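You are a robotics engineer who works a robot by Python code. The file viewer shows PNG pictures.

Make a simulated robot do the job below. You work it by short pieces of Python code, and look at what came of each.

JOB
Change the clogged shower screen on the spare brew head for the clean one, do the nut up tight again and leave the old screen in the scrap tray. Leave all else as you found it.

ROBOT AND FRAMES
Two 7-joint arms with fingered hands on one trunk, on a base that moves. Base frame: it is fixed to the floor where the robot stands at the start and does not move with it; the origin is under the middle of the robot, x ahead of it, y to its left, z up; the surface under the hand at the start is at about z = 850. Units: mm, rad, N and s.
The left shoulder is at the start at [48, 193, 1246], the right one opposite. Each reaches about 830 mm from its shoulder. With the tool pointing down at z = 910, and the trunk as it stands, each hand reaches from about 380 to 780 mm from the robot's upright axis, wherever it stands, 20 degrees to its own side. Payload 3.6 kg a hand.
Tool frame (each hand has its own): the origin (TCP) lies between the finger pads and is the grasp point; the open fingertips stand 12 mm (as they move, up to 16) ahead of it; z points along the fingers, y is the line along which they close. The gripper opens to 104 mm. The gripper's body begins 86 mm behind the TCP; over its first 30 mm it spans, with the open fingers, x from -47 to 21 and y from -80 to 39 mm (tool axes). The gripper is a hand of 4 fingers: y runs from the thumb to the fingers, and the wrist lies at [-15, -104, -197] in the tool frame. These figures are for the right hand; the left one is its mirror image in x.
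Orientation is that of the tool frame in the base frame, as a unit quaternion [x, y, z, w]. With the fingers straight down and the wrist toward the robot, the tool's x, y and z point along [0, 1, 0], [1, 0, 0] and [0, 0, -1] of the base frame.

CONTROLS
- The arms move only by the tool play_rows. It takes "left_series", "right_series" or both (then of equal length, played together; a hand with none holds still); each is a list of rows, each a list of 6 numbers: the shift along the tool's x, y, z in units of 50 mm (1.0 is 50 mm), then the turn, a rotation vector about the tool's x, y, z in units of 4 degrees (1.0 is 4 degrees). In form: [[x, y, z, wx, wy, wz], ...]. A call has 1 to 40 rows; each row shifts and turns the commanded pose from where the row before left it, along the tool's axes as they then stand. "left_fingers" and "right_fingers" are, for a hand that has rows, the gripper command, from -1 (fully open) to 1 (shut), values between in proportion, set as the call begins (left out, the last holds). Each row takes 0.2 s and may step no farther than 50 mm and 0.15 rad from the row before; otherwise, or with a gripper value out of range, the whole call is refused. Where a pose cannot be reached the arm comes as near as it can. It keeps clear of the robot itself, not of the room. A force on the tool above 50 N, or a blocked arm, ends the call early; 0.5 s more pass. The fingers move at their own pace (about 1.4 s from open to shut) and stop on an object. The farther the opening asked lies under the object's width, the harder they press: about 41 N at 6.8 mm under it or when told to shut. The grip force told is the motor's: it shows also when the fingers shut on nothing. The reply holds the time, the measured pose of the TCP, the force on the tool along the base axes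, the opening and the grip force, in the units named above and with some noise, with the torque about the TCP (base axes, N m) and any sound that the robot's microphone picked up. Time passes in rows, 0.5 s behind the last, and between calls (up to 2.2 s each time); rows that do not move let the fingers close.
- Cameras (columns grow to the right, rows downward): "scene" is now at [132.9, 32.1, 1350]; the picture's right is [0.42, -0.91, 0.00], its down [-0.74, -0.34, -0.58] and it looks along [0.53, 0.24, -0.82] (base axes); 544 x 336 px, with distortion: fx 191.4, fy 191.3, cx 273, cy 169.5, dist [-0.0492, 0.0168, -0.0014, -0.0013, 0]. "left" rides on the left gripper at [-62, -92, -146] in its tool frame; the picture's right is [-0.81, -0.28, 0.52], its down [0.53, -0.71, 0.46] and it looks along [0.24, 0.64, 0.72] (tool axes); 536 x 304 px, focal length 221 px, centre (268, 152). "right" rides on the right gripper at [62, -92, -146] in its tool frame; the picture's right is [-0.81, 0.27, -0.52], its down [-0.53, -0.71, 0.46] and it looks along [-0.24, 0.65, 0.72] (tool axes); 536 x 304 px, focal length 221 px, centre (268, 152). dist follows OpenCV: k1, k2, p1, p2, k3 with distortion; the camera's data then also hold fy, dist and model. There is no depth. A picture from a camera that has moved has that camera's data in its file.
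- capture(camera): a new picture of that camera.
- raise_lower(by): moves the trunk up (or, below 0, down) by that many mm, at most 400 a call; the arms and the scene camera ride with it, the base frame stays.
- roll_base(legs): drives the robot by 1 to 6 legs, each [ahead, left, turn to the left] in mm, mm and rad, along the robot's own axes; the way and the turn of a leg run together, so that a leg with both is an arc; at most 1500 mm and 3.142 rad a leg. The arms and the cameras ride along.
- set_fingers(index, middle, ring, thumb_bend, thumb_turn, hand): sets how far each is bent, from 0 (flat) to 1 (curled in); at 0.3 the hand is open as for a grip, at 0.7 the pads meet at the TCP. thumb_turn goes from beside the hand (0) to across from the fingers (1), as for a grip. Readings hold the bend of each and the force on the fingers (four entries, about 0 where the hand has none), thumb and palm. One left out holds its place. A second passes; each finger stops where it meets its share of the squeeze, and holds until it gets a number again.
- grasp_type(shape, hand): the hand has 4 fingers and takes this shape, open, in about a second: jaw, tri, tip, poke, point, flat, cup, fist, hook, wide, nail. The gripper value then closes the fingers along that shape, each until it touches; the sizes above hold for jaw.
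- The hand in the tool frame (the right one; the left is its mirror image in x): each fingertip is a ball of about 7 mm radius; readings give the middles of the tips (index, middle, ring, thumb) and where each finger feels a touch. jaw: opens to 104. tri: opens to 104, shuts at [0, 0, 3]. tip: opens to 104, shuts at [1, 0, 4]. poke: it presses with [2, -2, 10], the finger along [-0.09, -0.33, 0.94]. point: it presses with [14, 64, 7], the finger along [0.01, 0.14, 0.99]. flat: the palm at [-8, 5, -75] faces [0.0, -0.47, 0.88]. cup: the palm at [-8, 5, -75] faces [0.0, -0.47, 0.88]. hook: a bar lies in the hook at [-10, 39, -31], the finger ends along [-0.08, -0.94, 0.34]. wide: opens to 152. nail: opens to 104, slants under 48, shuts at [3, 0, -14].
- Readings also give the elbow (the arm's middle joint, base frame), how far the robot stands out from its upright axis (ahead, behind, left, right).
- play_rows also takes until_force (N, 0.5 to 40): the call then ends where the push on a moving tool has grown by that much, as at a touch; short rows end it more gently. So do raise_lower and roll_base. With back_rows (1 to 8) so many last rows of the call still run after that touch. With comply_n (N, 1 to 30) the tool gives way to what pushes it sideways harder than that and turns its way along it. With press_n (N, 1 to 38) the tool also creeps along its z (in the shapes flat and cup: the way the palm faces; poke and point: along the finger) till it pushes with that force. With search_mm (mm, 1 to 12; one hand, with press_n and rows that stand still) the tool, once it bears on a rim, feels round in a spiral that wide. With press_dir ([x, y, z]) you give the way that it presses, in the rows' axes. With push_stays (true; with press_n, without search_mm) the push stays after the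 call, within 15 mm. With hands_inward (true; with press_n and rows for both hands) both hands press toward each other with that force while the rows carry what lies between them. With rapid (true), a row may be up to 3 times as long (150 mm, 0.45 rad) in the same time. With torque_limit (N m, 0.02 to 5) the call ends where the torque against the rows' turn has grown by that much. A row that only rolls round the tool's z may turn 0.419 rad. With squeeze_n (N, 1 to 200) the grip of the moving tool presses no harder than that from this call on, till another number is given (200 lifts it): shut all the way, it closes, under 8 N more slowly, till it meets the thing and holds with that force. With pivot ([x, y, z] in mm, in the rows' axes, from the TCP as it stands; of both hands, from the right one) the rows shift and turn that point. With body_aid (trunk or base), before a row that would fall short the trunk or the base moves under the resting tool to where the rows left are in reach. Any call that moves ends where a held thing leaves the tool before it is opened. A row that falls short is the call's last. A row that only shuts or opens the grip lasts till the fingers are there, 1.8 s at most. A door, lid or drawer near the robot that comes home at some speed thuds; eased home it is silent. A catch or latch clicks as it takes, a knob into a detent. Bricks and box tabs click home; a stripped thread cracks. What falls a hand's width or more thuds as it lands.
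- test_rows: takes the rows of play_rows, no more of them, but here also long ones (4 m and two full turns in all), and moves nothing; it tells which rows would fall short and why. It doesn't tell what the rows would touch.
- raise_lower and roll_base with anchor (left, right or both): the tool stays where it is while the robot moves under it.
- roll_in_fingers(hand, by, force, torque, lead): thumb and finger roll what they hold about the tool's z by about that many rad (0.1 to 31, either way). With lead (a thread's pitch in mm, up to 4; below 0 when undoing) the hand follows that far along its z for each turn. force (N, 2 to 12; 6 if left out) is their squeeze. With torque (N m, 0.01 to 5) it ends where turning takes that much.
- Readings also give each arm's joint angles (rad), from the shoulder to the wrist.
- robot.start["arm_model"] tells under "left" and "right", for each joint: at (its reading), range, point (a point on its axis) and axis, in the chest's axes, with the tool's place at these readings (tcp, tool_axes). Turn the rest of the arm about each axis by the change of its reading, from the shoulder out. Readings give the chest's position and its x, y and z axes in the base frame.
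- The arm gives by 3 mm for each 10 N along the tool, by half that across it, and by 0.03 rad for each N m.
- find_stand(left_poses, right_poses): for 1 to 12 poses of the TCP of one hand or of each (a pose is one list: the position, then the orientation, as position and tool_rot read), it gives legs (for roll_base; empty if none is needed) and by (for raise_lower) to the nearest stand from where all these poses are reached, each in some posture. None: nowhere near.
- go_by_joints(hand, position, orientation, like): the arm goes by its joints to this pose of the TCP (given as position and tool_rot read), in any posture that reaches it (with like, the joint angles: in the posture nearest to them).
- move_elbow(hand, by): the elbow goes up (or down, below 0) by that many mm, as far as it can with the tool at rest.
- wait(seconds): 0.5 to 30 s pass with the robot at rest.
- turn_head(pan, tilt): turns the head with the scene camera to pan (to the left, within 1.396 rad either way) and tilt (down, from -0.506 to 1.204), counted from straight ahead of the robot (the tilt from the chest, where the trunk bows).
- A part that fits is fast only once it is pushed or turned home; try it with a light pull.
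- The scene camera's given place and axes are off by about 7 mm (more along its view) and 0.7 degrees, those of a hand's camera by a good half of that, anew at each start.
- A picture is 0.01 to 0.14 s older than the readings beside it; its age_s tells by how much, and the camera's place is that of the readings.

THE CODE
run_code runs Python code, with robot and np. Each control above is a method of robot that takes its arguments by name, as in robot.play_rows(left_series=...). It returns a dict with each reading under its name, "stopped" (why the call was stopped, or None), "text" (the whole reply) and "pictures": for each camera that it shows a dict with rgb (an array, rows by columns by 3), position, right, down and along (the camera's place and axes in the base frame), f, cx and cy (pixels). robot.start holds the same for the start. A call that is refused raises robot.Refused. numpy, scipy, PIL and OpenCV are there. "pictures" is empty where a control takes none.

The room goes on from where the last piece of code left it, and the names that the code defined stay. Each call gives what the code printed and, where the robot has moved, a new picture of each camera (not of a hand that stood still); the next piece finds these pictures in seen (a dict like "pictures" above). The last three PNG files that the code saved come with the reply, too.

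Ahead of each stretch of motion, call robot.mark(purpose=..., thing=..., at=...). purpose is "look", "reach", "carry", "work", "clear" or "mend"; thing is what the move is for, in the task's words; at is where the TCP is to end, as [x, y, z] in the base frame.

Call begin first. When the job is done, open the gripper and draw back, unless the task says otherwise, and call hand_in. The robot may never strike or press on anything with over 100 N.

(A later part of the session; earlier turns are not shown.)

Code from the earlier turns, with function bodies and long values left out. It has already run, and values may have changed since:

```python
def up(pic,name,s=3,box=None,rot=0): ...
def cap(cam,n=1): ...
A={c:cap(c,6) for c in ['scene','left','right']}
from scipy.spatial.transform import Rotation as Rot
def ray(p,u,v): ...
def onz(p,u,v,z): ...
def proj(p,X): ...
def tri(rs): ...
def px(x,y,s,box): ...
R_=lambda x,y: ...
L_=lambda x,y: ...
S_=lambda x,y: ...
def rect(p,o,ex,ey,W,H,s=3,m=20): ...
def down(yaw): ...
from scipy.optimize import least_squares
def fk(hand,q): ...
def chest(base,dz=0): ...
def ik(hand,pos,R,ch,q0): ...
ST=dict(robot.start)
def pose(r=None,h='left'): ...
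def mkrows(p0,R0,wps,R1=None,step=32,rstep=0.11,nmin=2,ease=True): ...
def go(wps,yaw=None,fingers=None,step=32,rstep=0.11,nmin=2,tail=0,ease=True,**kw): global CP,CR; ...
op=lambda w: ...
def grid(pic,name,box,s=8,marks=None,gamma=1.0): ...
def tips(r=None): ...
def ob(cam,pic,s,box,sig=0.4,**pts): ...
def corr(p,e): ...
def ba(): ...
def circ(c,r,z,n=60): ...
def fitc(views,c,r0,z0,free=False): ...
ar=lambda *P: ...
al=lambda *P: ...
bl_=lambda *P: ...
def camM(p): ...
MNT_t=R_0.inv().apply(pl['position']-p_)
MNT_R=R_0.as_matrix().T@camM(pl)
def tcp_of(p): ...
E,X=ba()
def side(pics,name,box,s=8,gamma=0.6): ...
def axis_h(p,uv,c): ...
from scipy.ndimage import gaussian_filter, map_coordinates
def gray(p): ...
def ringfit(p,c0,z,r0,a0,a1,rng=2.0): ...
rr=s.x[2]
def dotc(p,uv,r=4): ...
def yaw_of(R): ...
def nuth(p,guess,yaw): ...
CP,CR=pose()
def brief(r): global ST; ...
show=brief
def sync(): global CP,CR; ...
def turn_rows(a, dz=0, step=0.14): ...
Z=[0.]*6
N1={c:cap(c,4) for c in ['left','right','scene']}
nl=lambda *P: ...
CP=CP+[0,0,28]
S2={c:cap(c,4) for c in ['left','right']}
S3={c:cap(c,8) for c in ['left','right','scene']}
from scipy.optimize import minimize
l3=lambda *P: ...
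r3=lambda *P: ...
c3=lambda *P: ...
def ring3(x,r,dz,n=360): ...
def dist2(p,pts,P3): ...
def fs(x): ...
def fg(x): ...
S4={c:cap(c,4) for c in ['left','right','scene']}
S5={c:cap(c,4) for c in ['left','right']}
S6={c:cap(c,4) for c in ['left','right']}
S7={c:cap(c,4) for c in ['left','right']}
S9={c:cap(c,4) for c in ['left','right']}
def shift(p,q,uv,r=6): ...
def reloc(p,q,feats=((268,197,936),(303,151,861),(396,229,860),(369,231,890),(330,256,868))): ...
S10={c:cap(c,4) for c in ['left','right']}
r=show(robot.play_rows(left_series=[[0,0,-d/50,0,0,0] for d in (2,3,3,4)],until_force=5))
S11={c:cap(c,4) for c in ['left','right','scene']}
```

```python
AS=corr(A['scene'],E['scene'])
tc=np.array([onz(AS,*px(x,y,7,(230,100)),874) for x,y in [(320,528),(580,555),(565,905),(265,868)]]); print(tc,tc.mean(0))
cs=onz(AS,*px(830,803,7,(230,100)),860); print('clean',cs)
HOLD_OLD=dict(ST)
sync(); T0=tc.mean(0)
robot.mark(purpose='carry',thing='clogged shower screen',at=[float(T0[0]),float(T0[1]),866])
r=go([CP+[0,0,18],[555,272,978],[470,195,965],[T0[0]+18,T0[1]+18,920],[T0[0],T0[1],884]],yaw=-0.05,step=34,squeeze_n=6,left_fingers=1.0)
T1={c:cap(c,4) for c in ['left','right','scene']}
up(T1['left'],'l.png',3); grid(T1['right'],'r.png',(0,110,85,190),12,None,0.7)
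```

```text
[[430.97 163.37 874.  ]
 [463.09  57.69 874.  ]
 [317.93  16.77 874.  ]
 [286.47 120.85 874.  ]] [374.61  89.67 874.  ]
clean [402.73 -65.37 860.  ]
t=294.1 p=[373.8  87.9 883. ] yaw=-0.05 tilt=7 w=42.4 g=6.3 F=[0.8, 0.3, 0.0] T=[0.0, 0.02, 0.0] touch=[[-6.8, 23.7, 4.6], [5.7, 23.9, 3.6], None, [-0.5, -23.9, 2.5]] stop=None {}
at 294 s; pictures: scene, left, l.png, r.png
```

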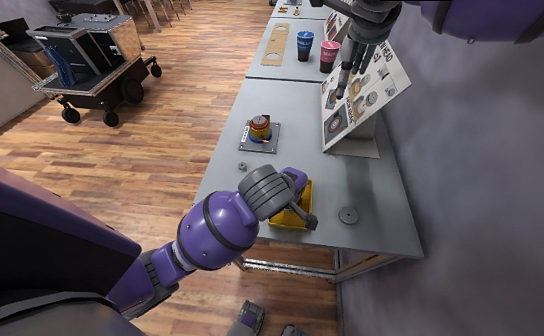

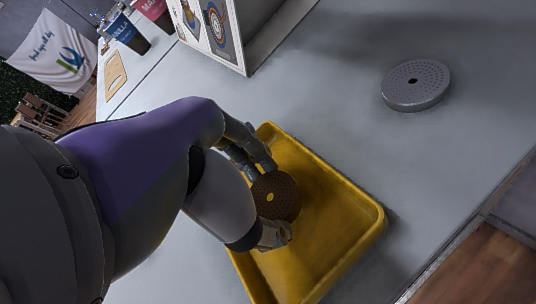

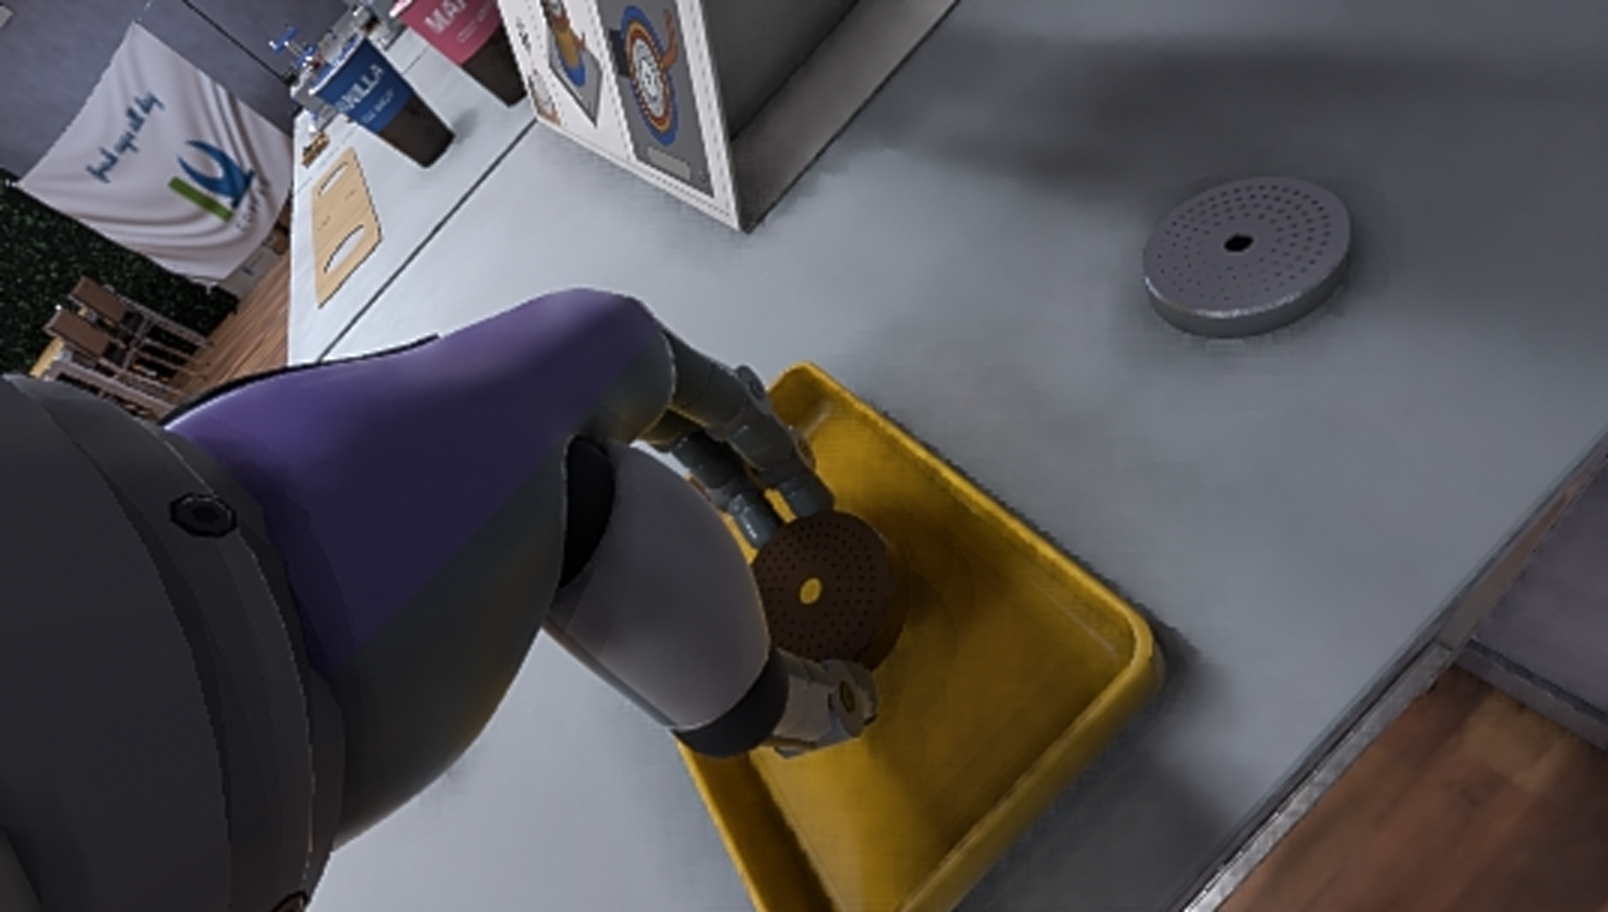

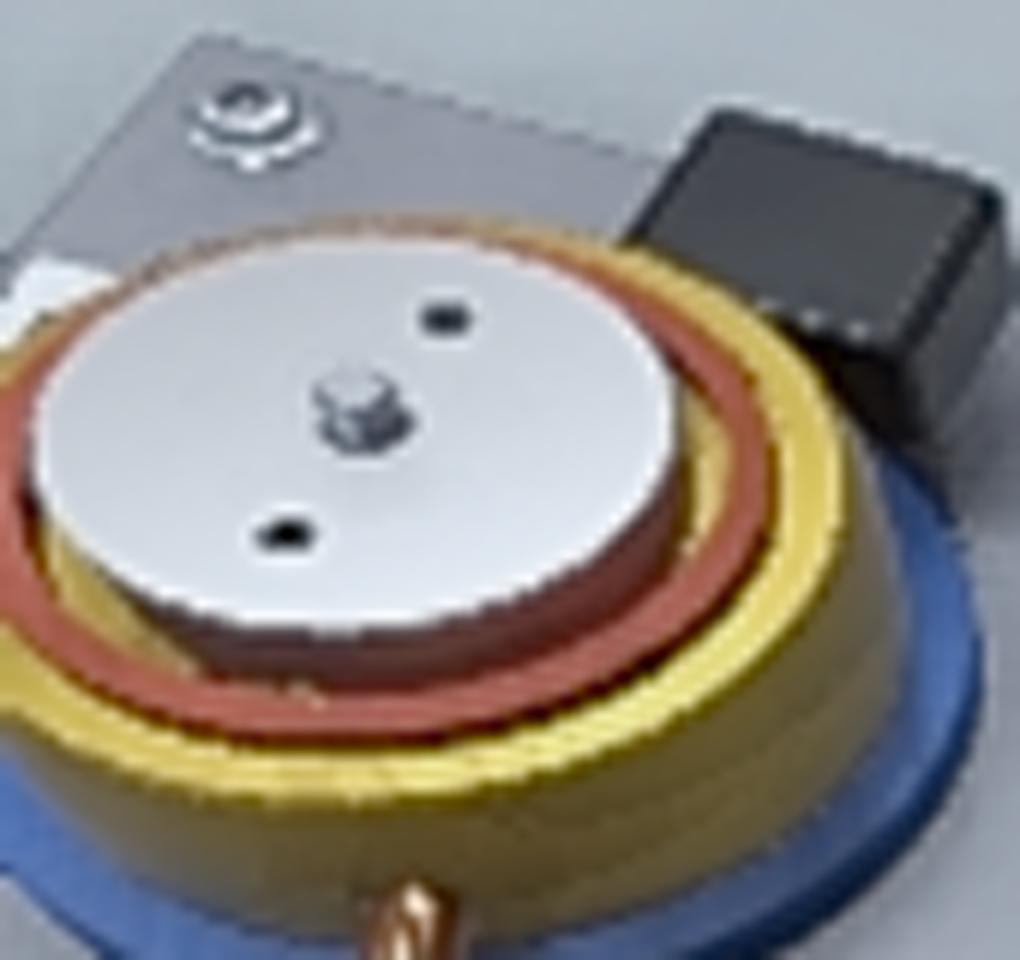

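```python
r=show(robot.play_rows(left_series=[[0,0,5/50,0,0,0]]*2+[[0,0,2.5/50,0,0,0]]*6,until_force=1.6))
T2={c:cap(c,4) for c in ['left']}
TL1=corr(T1['left'],E['left']); TL2=corr(T2['left'],E['left'])
grid(TL1,'l.png',(370,45,465,125),10,None,0.7); grid(TL2,'r.png',(360,25,465,115),10,None,0.7)
```

```text
t=295.9 p=[374.8  87.8 868. ] yaw=-0.05 tilt=7 w=42.4 g=6.3 F=[-0.3, -0.9, 0.0] T=[-0.01, 0.02, 0.03] touch=[[-6.9, 22.5, 3.0], [6.5, 23.8, 4.5], None, [0.2, -24.5, 3.2]] stop=stopped in row 7 (left hand): the force on the tool changed by as much as was asked; the commanded pose now lies on the row's line, as far along as the tool got {'stopped in row 7 (left hand)': "the force on the tool changed by as much as was asked; the commanded pose now lies on the row's line, as far along as the tool got"}
at 296 s; pictures: scene, left, l.png, r.png
```

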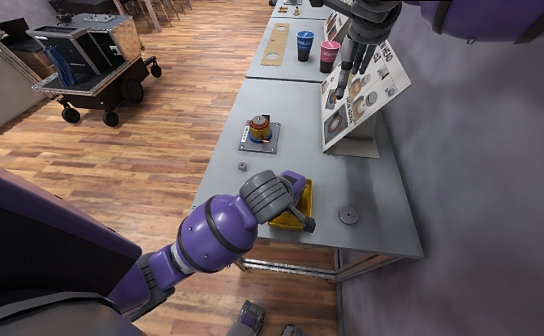

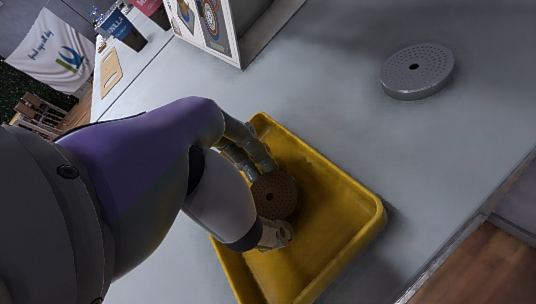

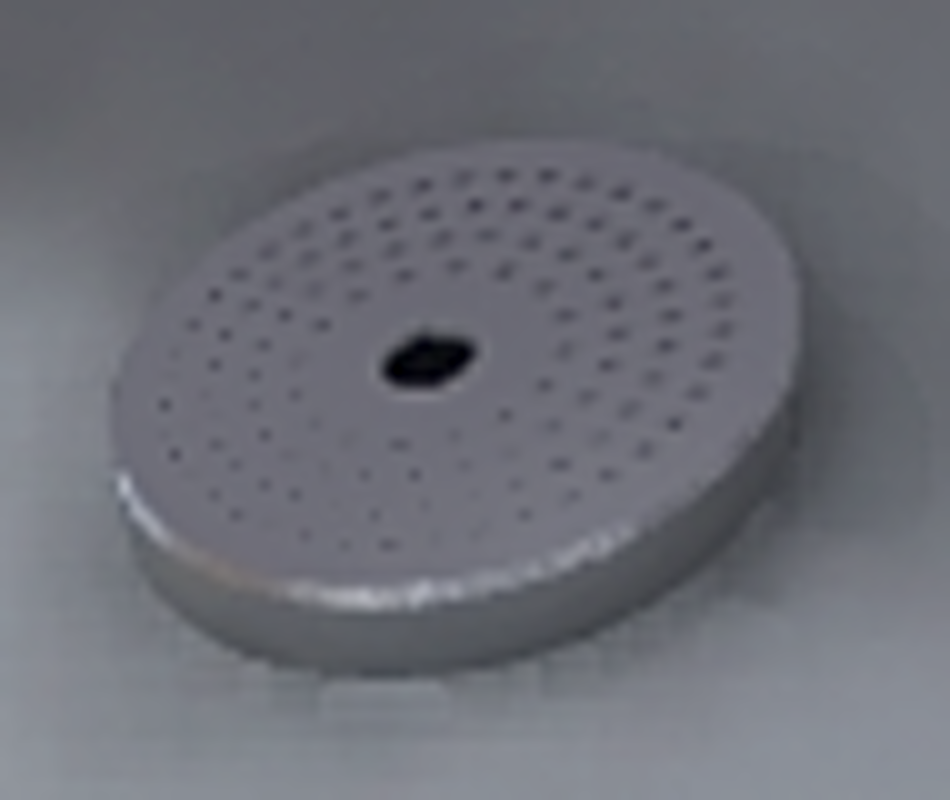

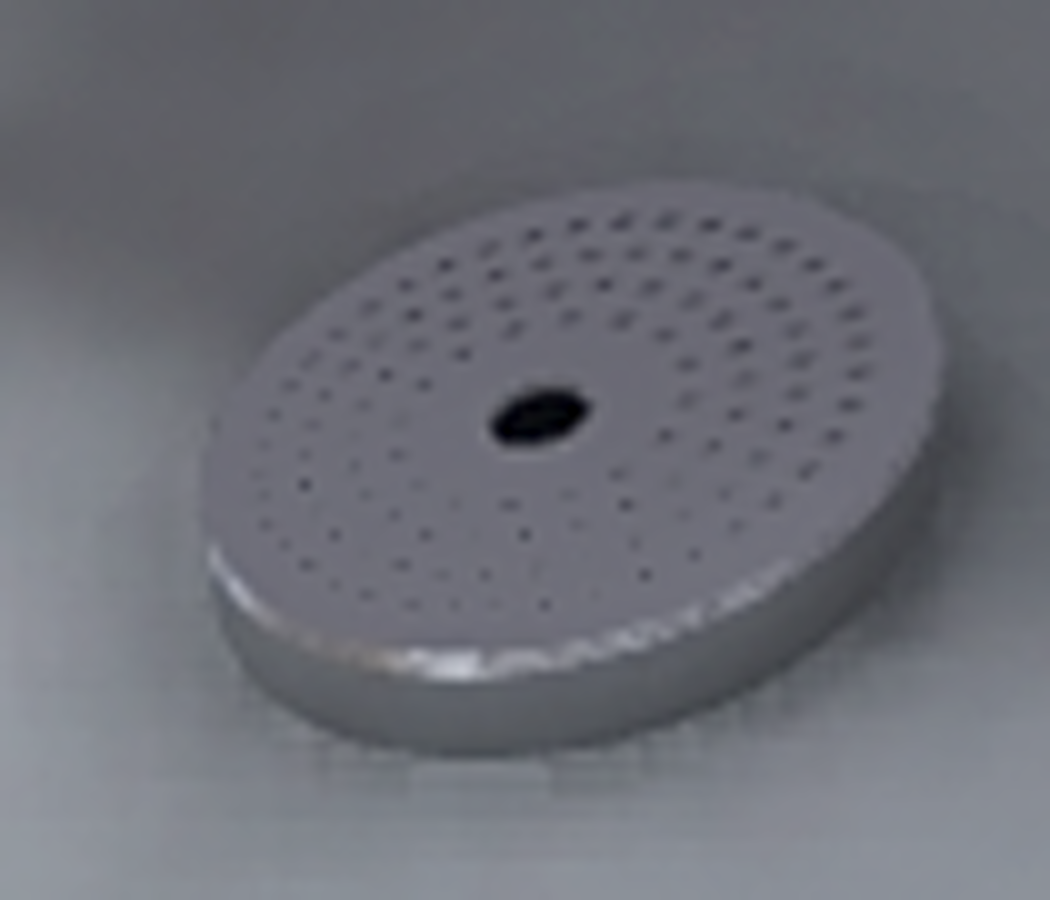

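```python
t1=lambda *P:np.array([px(x,y,10,(370,45)) for x,y in P]); t2=lambda *P:np.array([px(x,y,10,(360,25)) for x,y in P])
print(tri([ray(TL1,*t1((429,361))[0]),ray(TL2,*t2((540,417))[0]),ray(AS,*px(830,803,7,(230,100)))]))
top1=t1((540,138),(720,178),(803,310),(740,455),(560,575),(370,612),(170,550),(110,420),(170,280),(330,178)); bot1=t1((400,680),(200,630),(620,635),(760,510))
top2=t2((690,178),(880,230),(943,360),(860,520),(650,650),(450,680),(260,625),(198,490),(270,350),(450,228)); bot2=t2((480,758),(280,715),(700,710),(880,570))
def fc(x):
    X_=np.r_[x[:3],0,0]
    return dist2(TL1,top1,ring3(X_,x[3],0))+dist2(TL2,top2,ring3(X_,x[3],0))+dist2(TL1,bot1,ring3(X_,x[3],-x[4]))+dist2(TL2,bot2,ring3(X_,x[3],-x[4]))+[(x[3]-24.5)/0.3]
s=least_squares(fc,[402,-66,860,24.5,10]); print(s.x,np.round(s.fun,1)); CS_=s.x
for z in (858,860,862): print(onz(TL1,*t1((429,361))[0],z),onz(TL2,*t2((540,417))[0],z))
print(ST['left_joint angles'],ST['left_elbow'])
```

```text
(array([402.44, -63.49, 864.21]), array([0.95, 1.42, 2.1 ]))
[401.15 -61.21 866.86  24.24   9.77] [ 0.6  0.4  0.4 -0.3 -1.  -1.1 -0.1  0.9  0.1  0.3 -1.  -0.7  0.7  0.9  0.1  0.3  0.6  0.6  0.1 -0.6 -0.8 -0.1 -1.8 -0.6  0.7 -0.1  0.9  1.6 -0.9]
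[407.4  -65.94 858.  ] [409.19 -67.28 858.  ]
[405.93 -64.87 860.  ] [407.58 -66.09 860.  ]
[404.46 -63.8  862.  ] [405.97 -64.9  862.  ]
[0.312, 0.297, -0.518, 2.293, -0.086, -1.55, 0.543] [61.3, 269.9, 944.2]
at 296 s; pictures: none, as the robot has not moved
```

```python
sync()
robot.mark(purpose='clear',thing='clogged shower screen',at=[375,88,905])
r=show(robot.play_rows(left_series=[Z]*2+mkrows(CP,CR,[CP+[0,0,30]],CR,step=16),left_fingers=op(62))); CP=CP+[0,0,30]
T3={c:cap(c,2) for c in ['left']}
TILT=Rot.from_rotvec([-0.023,0,0])
def goR(wps,R1,fingers=None,step=32,rstep=0.11,nmin=2,tail=0,**kw):
    global CP,CR
    rows=mkrows(CP,CR,wps,R1,step,rstep,nmin)+[Z]*tail
    if fingers is not None: kw['left_fingers']=float(fingers)
    r=robot.play_rows(left_series=rows,**kw); CP,CR=np.array(wps[-1],float),R1
    return show(r)
robot.mark(purpose='reach',thing='clean shower screen',at=[403,-64,866])
r=goR([[383,45,916],[398,-35,912],[403,-64,890]],down(-0.55)*TILT,step=34)
print(r['left_joint angles'],r['left_elbow'],r['left_fingertips'])
K0={c:cap(c,4) for c in ['left','scene']}
grid(K0['left'],'l.png',(225,140,345,265),8,None,0.7); grid(T3['left'],'r.png',(200,100,400,304),4,None,0.7)
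```

```text
t=298.4 p=[374.3  88.6 896.5] yaw=-0.05 tilt=3 w=62.1 g=0.0 F=[0.9, 0.5, 0.0] T=[0.02, -0.02, 0.02] touch=None stop=None {}
t=300.3 p=[402.3 -64.3 888.4] yaw=-0.54 tilt=27 w=62.1 g=0.2 F=[0.3, 0.2, -0.2] T=[-0.01, 0.03, -0.02] touch=None stop=None {}
[0.728, 0.197, -0.895, 2.033, 0.147, -1.489, 0.461] [183.0, 229.3, 962.0] [[-8.9, 37.9, 4.2], [8.5, 38.2, 4.4], [25.1, -6.3, -54.8], [-0.1, -39.2, 3.8]]
at 300 s; pictures: scene, left, l.png, r.png
```

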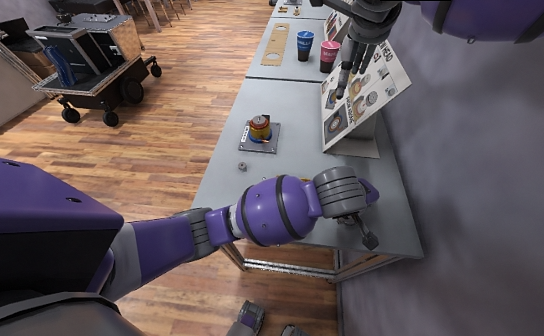

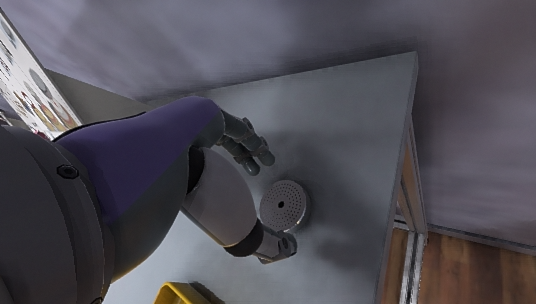

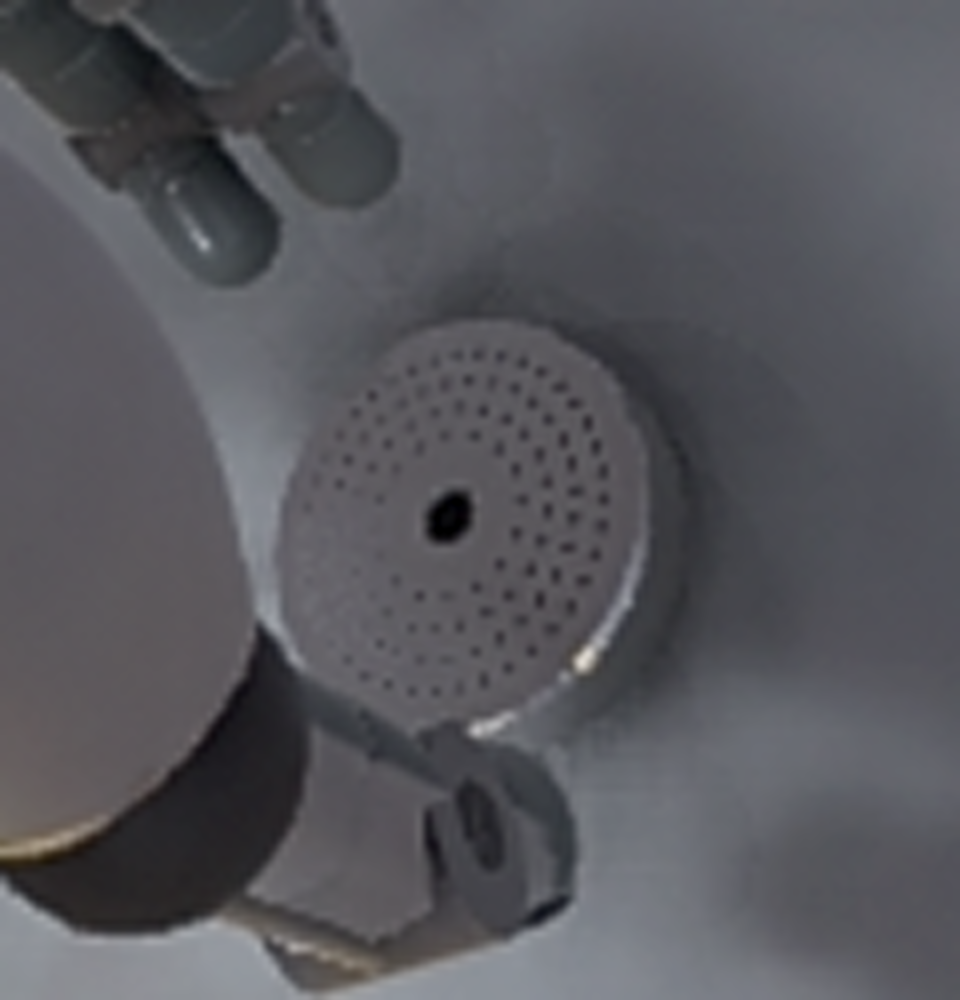

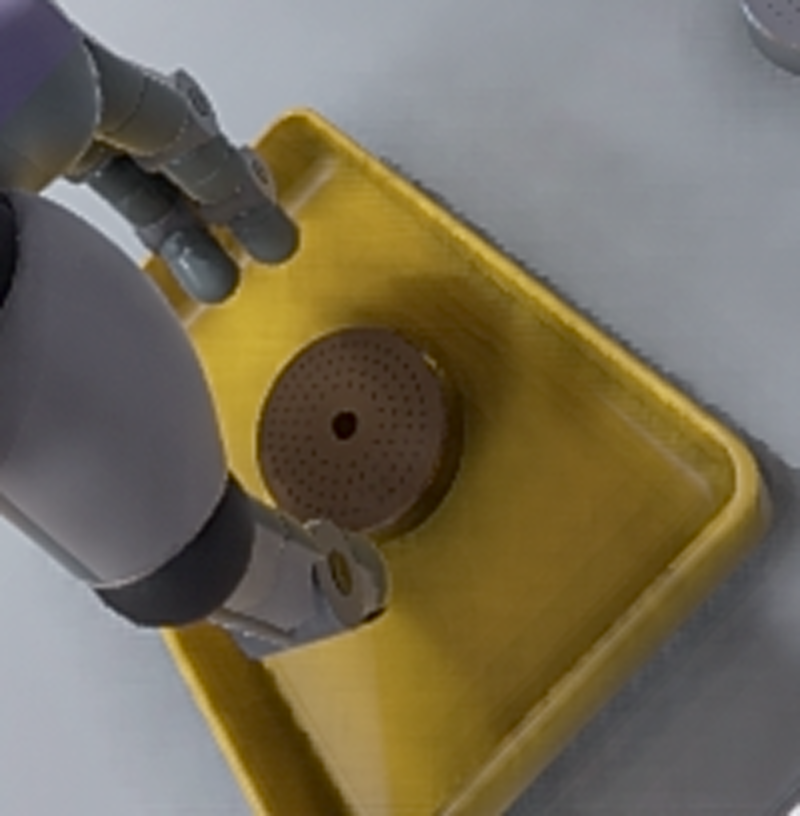

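```python
def toolcam(p):
    q=dict(p); q['position']=MNT_t.copy(); q['right'],q['down'],q['along']=MNT_R.T; return corr(q,E['left'])
def fit_screen(p,x0,r0,arcs=(0,360),freeang=False):
    # in the tool frame; x0=[x,y,z,rx,ry]; dark holes on the outer ring
    P=toolcam(p); g=np.log(gray(p)+8); d=gaussian_filter(g,0.5)-gaussian_filter(g,1.6)
    from scipy.ndimage import spline_filter
    d=spline_filter(d); a=np.radians(np.linspace(*arcs,240))
    def pts(x,r): return Rot.from_rotvec([x[3],x[4],0]).apply(np.c_[r*np.cos(a),r*np.sin(a),0*a])+x[:3]
    def sc(v):
        x=np.r_[v[:3],x0[3:]]; q=proj(P,pts(x,r0)); return map_coordinates(d,[q[:,1],q[:,0]],order=3,prefilter=False).mean()
    best=min((minimize(sc,np.array(x0[:3])+dd,method='Nelder-Mead',options=dict(initial_simplex=np.array(x0[:3])+dd+np.r_[np.zeros((1,3)),np.eye(3)*.5],xatol=.02,fatol=1e-5)) for dd in [np.zeros(3),np.array([.4,.6,1]),-np.array([.4,.6,1])]),key=lambda s:s.fun)
    x=np.r_[best.x,x0[3:]]; return x,best.fun,proj(P,pts(x,r0))[::4]
def blob(p,uv,r=6,dark=True):
    g=gray(p)*(1 if dark else -1); u,v=uv
    for _ in range(6):
        U,V=np.meshgrid(np.arange(-r,r+.01,.25)+u,np.arange(-r,r+.01,.25)+v)
        G=map_coordinates(g,[V,U],order=1); m=(U-u)**2+(V-v)**2<=r*r
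        th=(np.percentile(G[m],3)+np.percentile(G[m],80))/2; w=(G<th)*m
        u,v=(w*U).sum()/w.sum(),(w*V).sum()/w.sum()
    return np.array([u,v])
h_old=blob(T1['left'],(270,197),dark=False); h_new=blob(K0['left'],px(449,517,8,(225,140))); print(h_old,h_new)
PT=toolcam(K0['left'])
for z in (-2,0,2): print('old',z,onz(PT,*h_old,z))
for z in (22,24,26,28): print('new',z,onz(PT,*h_new,z))
xo,f,q=fit_screen(S11['left'],np.r_[onz(PT,*h_old,0),0,0],rr,(60,330)); print(xo,f)
xn,f,q2=fit_screen(K0['left'],np.r_[onz(PT,*h_new,25),0.025,0],rr); print(xn,f)
grid(S11['left'],'r.png',(240,160,320,240),11,[q],0.7); grid(K0['left'],'l.png',(245,165,325,245),11,[q2],0.7)
KL=corr(K0['left'],E['left']); print(tri([ray(TL1,*t1((429,361))[0]),ray(TL2,*t2((540,417))[0]),ray(KL,*h_new)]),tcp_of(K0['left'])[0])
```

```text
[269.71 196.53] [280.73 204.19]
old -2 [-1.52 -0.87 -2.  ]
old 0 [-0.66  0.35  0.  ]
old 2 [0.2  1.56 2.  ]
new 22 [ 0.89  0.98 22.  ]
new 24 [ 1.65  2.05 24.  ]
new 26 [ 2.42  3.12 26.  ]
new 28 [ 3.19  4.19 28.  ]
[-0.11  0.45 -0.38  0.    0.  ] -0.07552696305764738
[ 2.14  2.76 24.62  0.03  0.  ] -0.07286598925053651
(array([403.67, -62.93, 864.73]), array([1.01, 0.3 , 0.91])) [401.25 -63.06 889.09]
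at 300 s; pictures: r.png, l.png
```

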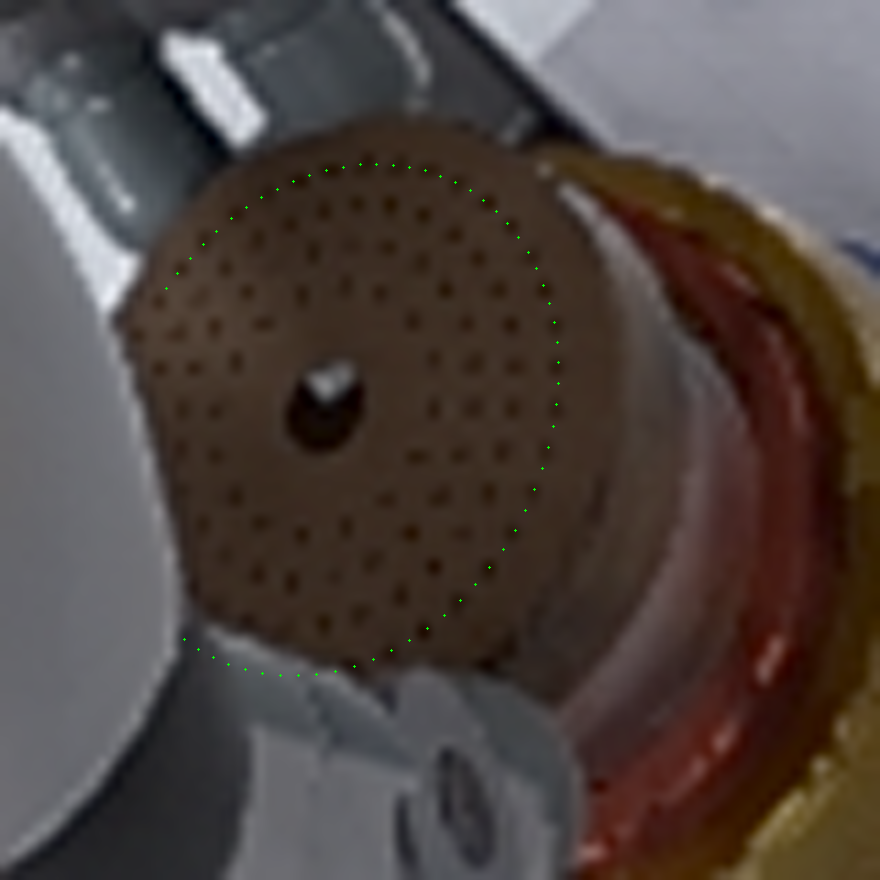

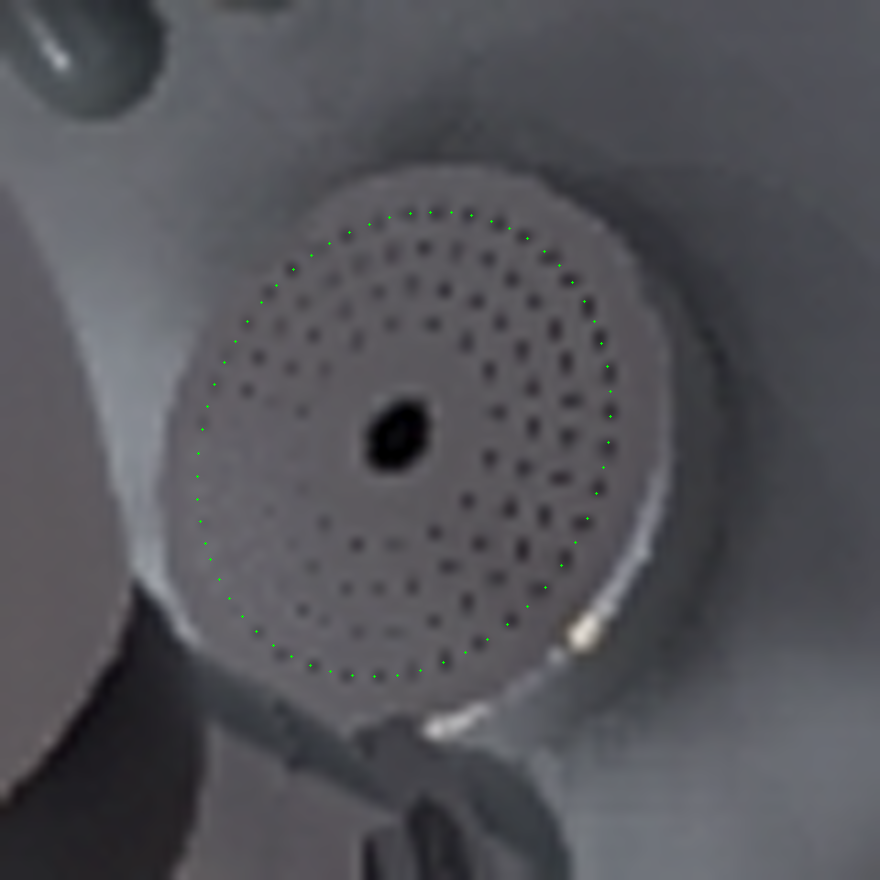

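```python
rows=[[1.1/50,1.1/50,7/50,0,0,0]]*2+[[0,0,2/50,0,0,0]]*7
r=show(robot.play_rows(left_series=rows,left_fingers=op(58),until_force=2.5))
print(r['left_fingertips'],r['left_finger forces'])
K1={c:cap(c,4) for c in ['left']}
h=blob(K1['left'],(271,199)); xn,f,q2=fit_screen(K1['left'],np.r_[onz(PT,*h,3),0.025,0],rr,(60,330)); print(h,xn,f)
grid(K1['left'],'l.png',(225,140,335,265),8,[q2],0.7)
```

```text
t=302.9 p=[406.1 -63.1 862.4] yaw=-0.54 tilt=28 w=57.8 g=0.0 F=[0.4, 0.5, 1.0] T=[-0.01, 0.02, 0.01] touch=None stop=stopped in row 9 (left hand): the force on the tool changed by as much as was asked; the commanded pose now lies on the row's line, as far along as the tool got {'stopped in row 9 (left hand)': "the force on the tool changed by as much as was asked; the commanded pose now lies on the row's line, as far along as the tool got"}
[[-7.4, 36.1, 4.3], [9.4, 35.7, 3.6], [25.1, -6.3, -54.8], [0.6, -37.5, 2.8]] [0.1, 0.0, 0.1, 0.0, 0.3, 0.0]
[270.87 197.06] [-1.42 -0.52 -0.57  0.03  0.  ] -0.11516572862700016
at 303 s; pictures: scene, left, l.png
```

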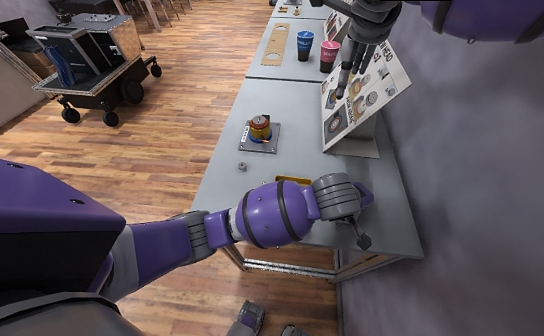

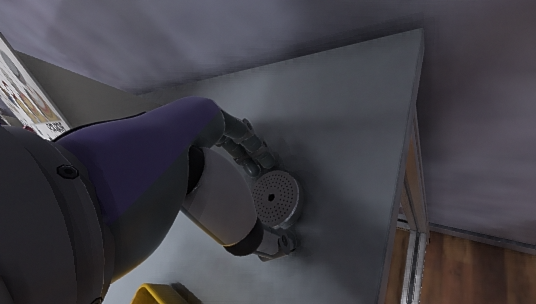

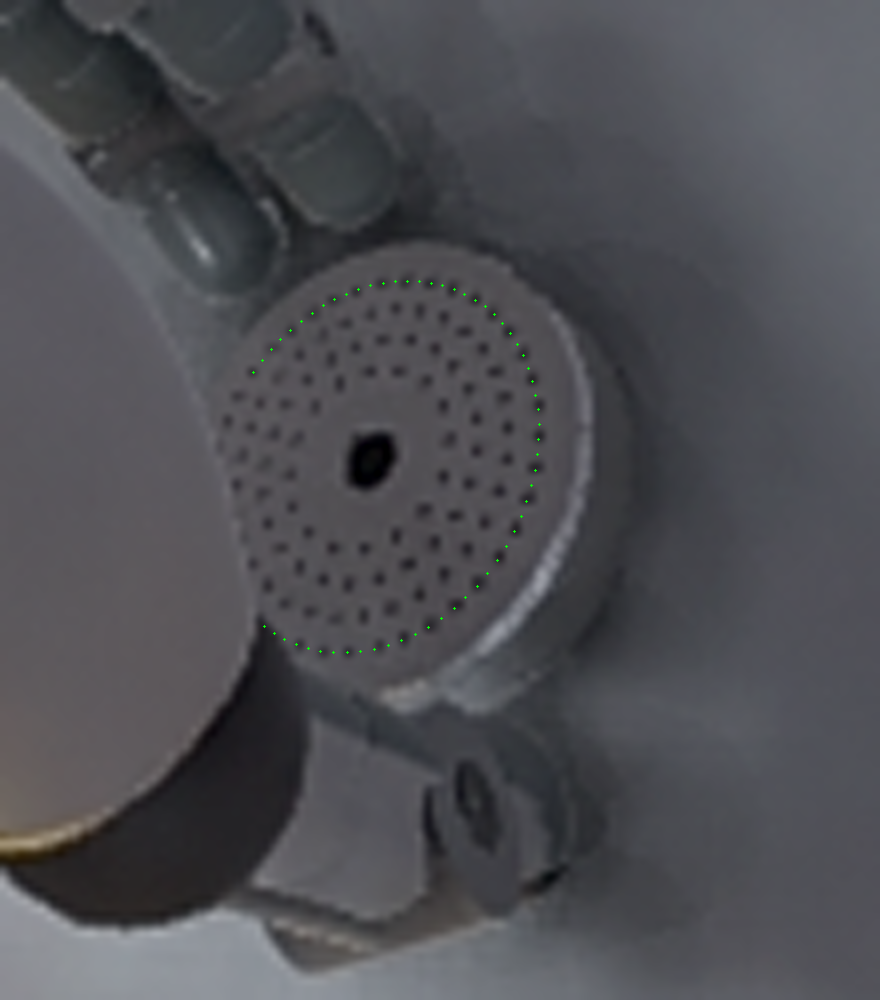

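```python
r=show(robot.play_rows(left_series=[[-0.7/50,0,0,0,0,0]]+[Z]*4,left_fingers=1.0,squeeze_n=6))
print(r['left_fingertips'],r['left_finger forces'])
t=r.get('left_touch')
if t and t[0] and t[1] and t[3] and r['left_width']>38:
    robot.mark(purpose='carry',thing='clean shower screen',at=[580,290.5,931])
    r=show(robot.play_rows(left_series=[[0,0,-d/50,0,0,0] for d in (4,7,9)]))
K2={c:cap(c,5) for c in ['left']}
h=blob(K2['left'],(270,197)); xn,f,q2=fit_screen(K2['left'],np.r_[onz(PT,*h,0),0.025,0],rr,(60,330)); print(h,xn,f)
grid(K2['left'],'l.png',(225,140,335,265),8,[q2],0.7)
```

```text
t=305.0 p=[406.6 -63.1 862.6] yaw=-0.54 tilt=28 w=42.1 g=5.9 F=[0.1, 0.14, 0.58] T=[-0.02, 0.05, -0.02] touch=[[-7.8, 23.2, 4.1], [6.6, 22.4, 4.3], None, [-0.8, -25.2, 4.1]] stop=None {}
[[-9.3, 28.4, 3.5], [8.8, 28.3, 4.5], [24.4, -5.6, -64.2], [0.1, -30.9, 3.0]] [3.3, 2.5, 0.1, 0.1, 6.2, 0.0]
t=306.0 p=[406.  -65.  882.1] yaw=-0.54 tilt=27 w=41.9 g=5.9 F=[-0.5, 0.4, -1.0] T=[-0.01, 0.01, -0.01] touch=[[-8.3, 22.2, 4.3], [7.2, 21.9, 3.6], None, [-0.6, -24.7, 3.1]] stop=None {}
[267.2  200.82] [ 1.83 -2.22 -1.06  0.03  0.  ] -0.03646656427412239
at 306 s; pictures: scene, left, l.png
```

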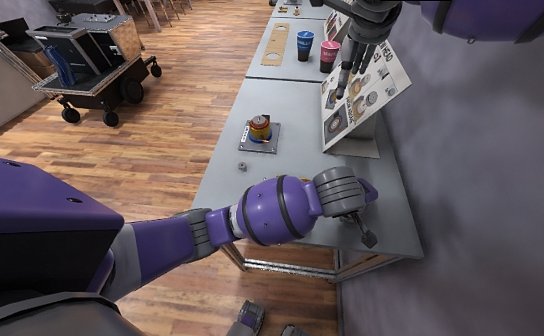

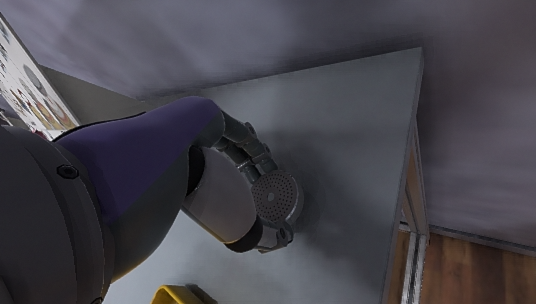

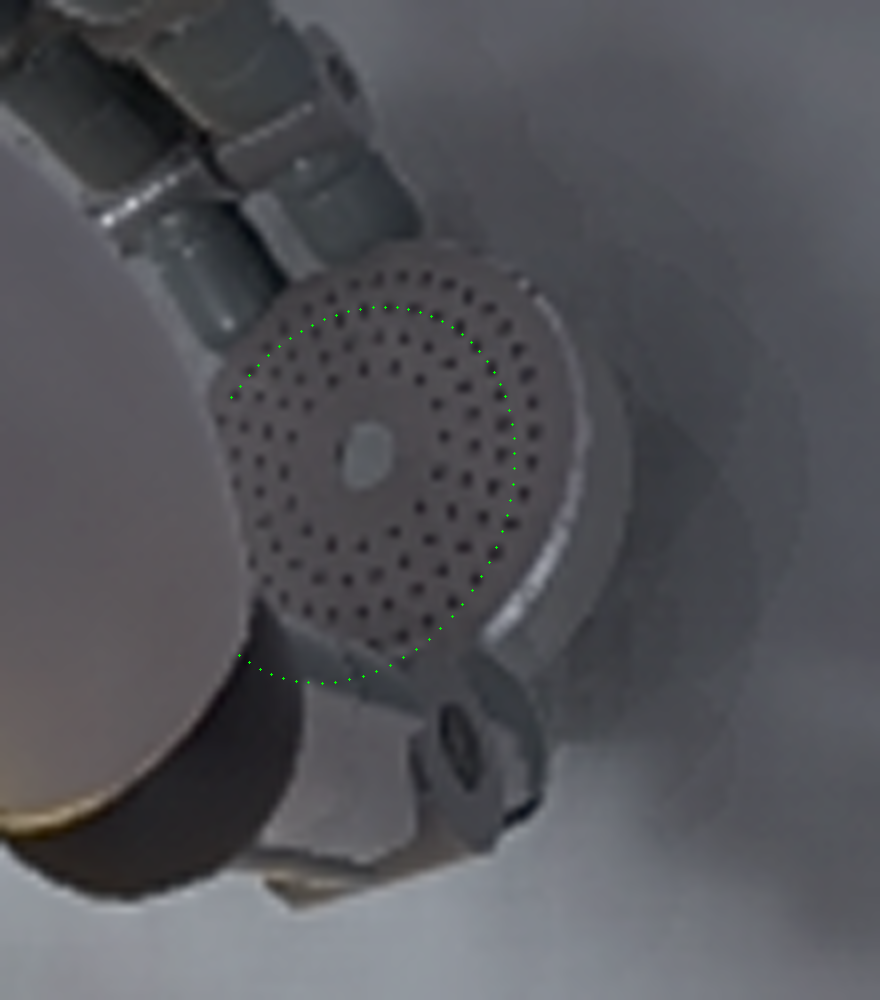

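```python
h=blob(K2['left'],(270.5,196.5),dark=False); xn,f,q2=fit_screen(K2['left'],np.r_[onz(PT,*h,-0.5),0.025,0],rr,(60,330)); print(h,xn,f)
sync()
r=goR([[402,-30,935],[415,70,972],[470,190,985],[550,272,980],[580.3,290.6,958]],down(0)*TILT,step=36)
K3={c:cap(c,6) for c in ['left','right']}; ST_K3=dict(ST)
grid(K3['left'],'l.png',(225,140,345,265),8,[q2],0.6)
side([S3['right'],K3['right']],'r.png',(0,100,80,190),9)
```

```text
[270.49 196.42] [-1.34 -0.35 -1.27  0.03  0.  ] -0.10540434455328587
t=309.8 p=[582.1 291.9 959.7] yaw=-0.00 tilt=17 w=41.9 g=6.3 F=[0.9, 0.1, -0.2] T=[-0.01, 0.01, -0.01] touch=[[-8.5, 22.9, 4.6], [7.4, 22.0, 3.7], None, [-1.0, -25.1, 3.2]] stop=None {}
at 310 s; pictures: scene, left, l.png, r.png
```

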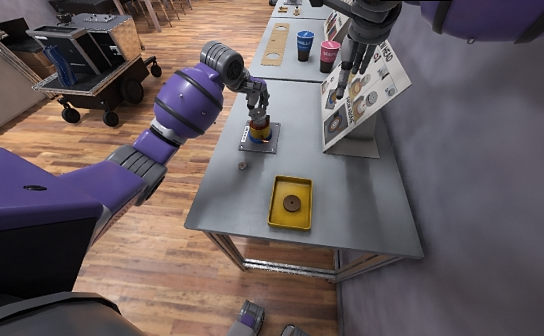

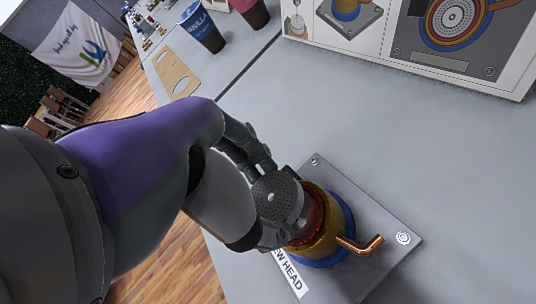

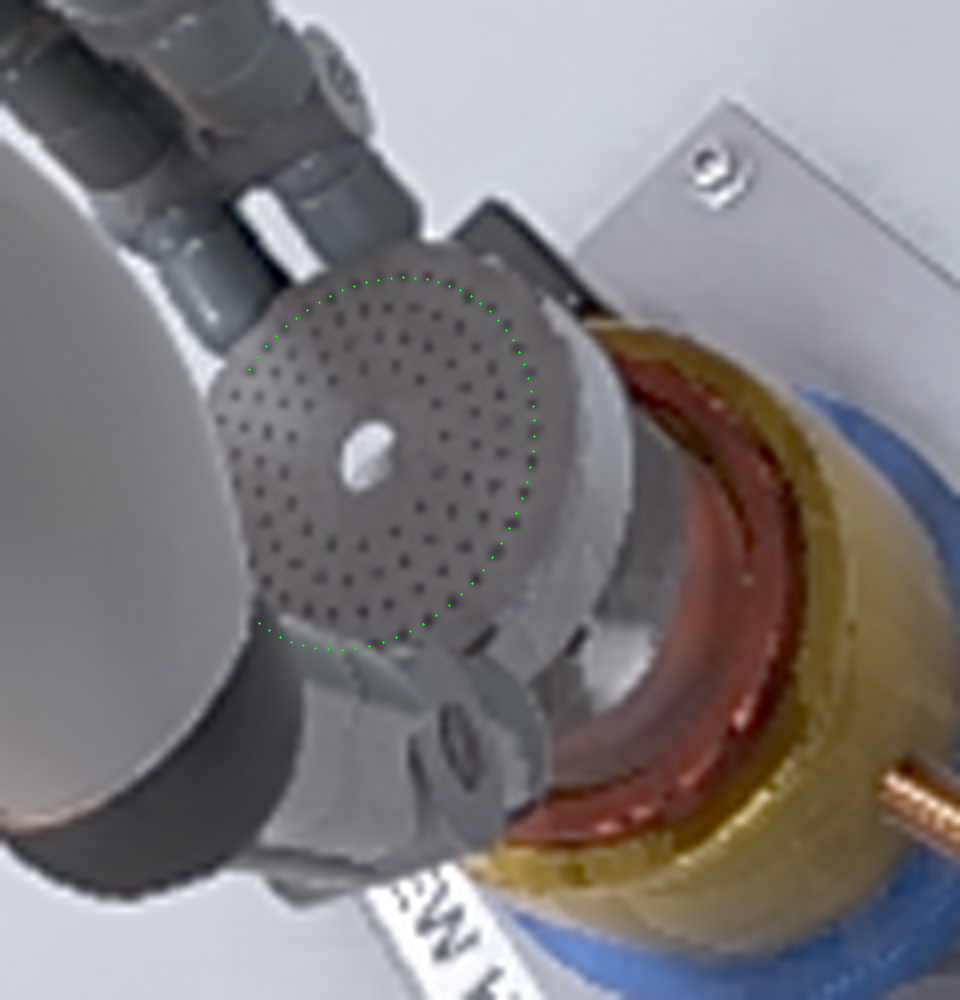

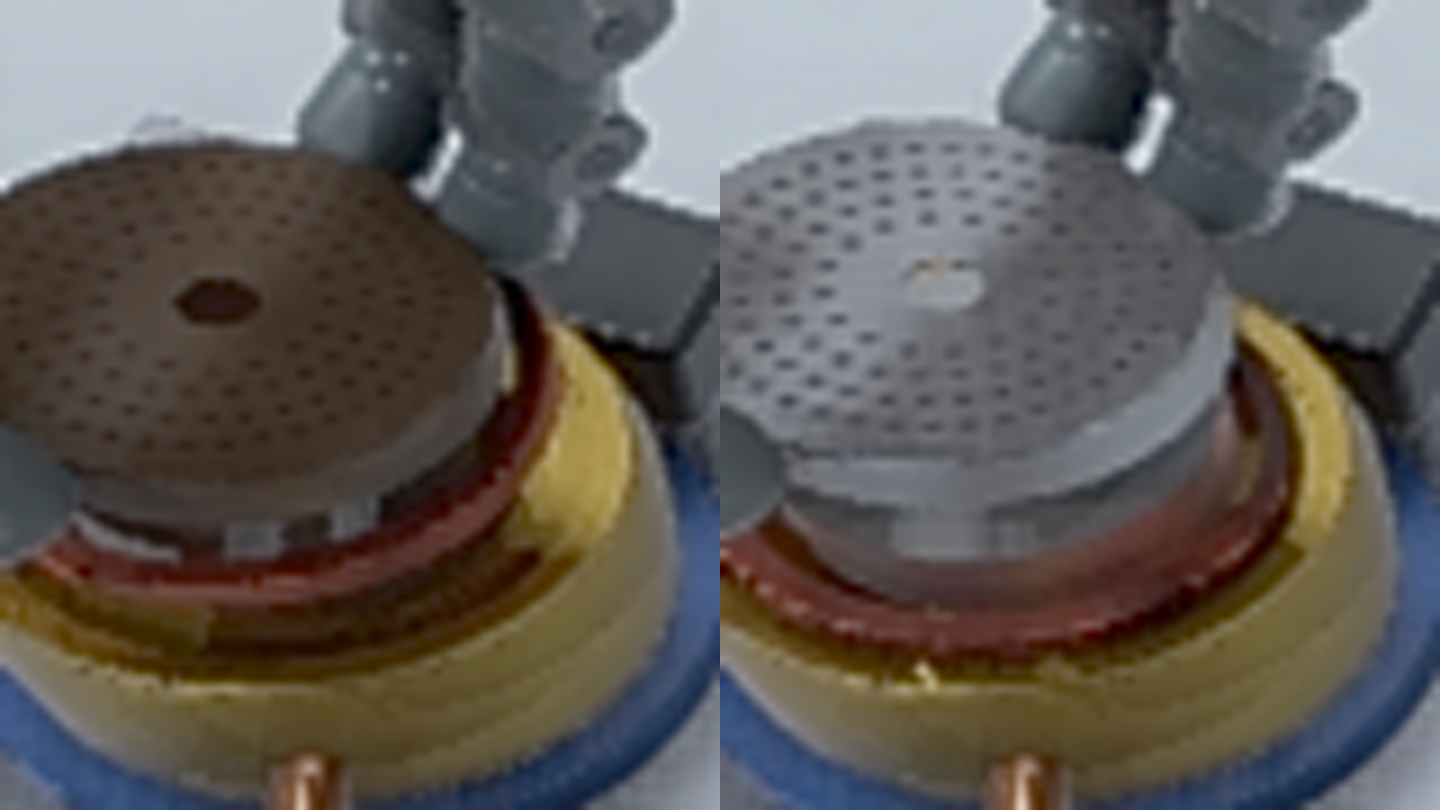

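```python
from scipy.ndimage import spline_filter
def dog(p):
    g=np.log(gray(p)+8); return spline_filter(gaussian_filter(g,0.5)-gaussian_filter(g,1.6))
def ring_score(P,d,x,r0,arcs):
    a=np.radians(np.linspace(*arcs,240)); X_=Rot.from_rotvec([x[3],x[4],0]).apply(np.c_[r0*np.cos(a),r0*np.sin(a),0*a])+x[:3]
    q=proj(P,X_); return map_coordinates(d,[q[:,1],q[:,0]],order=3,prefilter=False).mean(),q
def fit_fixz(P,x0,arcs,r0=None,span=1.2):
    d=dog(P); r0=r0 or rr; res=[]
    for dx in (-span,0,span):
        for dy in (-span,0,span):
            v0=np.array(x0[:2])+[dx,dy]
            s=minimize(lambda v:ring_score(P,d,np.r_[v,x0[2],0,0],r0,arcs)[0],v0,method='Nelder-Mead',options=dict(initial_simplex=v0+np.array([[0,0],[.4,0],[0,.4]]),xatol=.02,fatol=1e-5)); res.append(s)
    s=min(res,key=lambda s:s.fun); return s.x,s.fun
# head features in a reference view, and the pose of another view against them
FE=((303,151,861),(396,229,860),(369,231,890),(305,141.5,858),(418,231,858),(345,243,890))
def reloc2(p,q,feats=FE):
    P=corr(p,E['left']); Q=corr(q,E['left']); X3=np.array([onz(P,u,v,z) for u,v,z in feats]); uv=[]
    a=gray(p); b=spline_filter(gray(q))
    for (u,v,z),X_ in zip(feats,X3):
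        U,V=np.meshgrid(np.arange(-6,7)+u,np.arange(-6,7)+v); t=map_coordinates(a,[V,U],order=1); t=(t-t.mean())/t.std()
        W=np.array([onz(P,uu,vv,z) for uu,vv in zip(U.ravel(),V.ravel())]); w0=proj(Q,W)
        def f(x):
            w=map_coordinates(b,[w0[:,1]+x[1],w0[:,0]+x[0]],order=3,prefilter=False); return (w-w.mean())/w.std()-t.ravel()
        s=min((least_squares(f,[dx,dy]) for dx in (-2,0,2) for dy in (-2,0,2)),key=lambda s:s.cost); uv.append(proj(Q,X_)[0]+s.x)
    uv=np.array(uv)
    def mk(x):
        W=dict(Q); W['position']=Q['position']+x[:3]; M=Rot.from_rotvec(x[3:]/1000).as_matrix()@camM(Q); W['right'],W['down'],W['along']=M.T; return W
    s=least_squares(lambda x:np.r_[((proj(mk(x),X3)-uv)/0.2).ravel(),x[3:]/2,x[:3]/2],np.zeros(6),loss='soft_l1')
    return mk(s.x),s.x,s.cost
REF=S9['left']; RP=corr(REF,E['left'])
axL,f=fit_fixz(RP,[578.6,290.4,930],(-180,60)); print('axis left',axL,f)
RR=corr(N1['right'],E['right']); axR,f=fit_fixz(RR,[578.6,290.4,930],(0,360)); print('axis right',axR,f)
axR9,f=fit_fixz(corr(S9['right'],E['right']),[578.6,290.4,930],(0,360)); print('axis right S9',axR9,f)
def in_hand_to_world(W,pt):
    M=camM(W)@camM(PT).T; return W['position']+M@(np.array(pt)-PT['position'])
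def where(K,xin):
    W,x,c_=reloc2(REF,K['left']); Xw=in_hand_to_world(W,xin[:3]); print('reloc',x,round(c_,1),'screen',Xw,'off left',Xw[:2]-axL)
    xr,f=fit_fixz(corr(K['right'],E['right']),[axR[0]+Xw[0]-axL[0],axR[1]+Xw[1]-axL[1],Xw[2]],(0,360)); print('  off right',xr-axR,round(f,3)); return Xw
print('check old'); where(S11,xo)
print('new'); Xw=where(K3,xn)
```

```text
axis left [581.38 290.48] -0.06856898171191042
axis right [578.44 290.85] -0.06386906321250688
axis right S9 [580.84 291.49] -0.09367451677009875
check old
reloc [ 0.73 -0.34  0.23  0.06 -1.36  1.08] 5.6 screen [581.29 289.98 945.15] off left [-0.1  -0.49]
  off right [2.96 0.25] -0.091
new
reloc [ 1.   -0.16 -0.46 -0.12 -0.88 -0.28] 5.8 screen [582.14 290.64 961.2 ] off left [0.76 0.17]
  off right [ 1.22 -0.96] -0.072
at 310 s; pictures: none, as the robot has not moved
```

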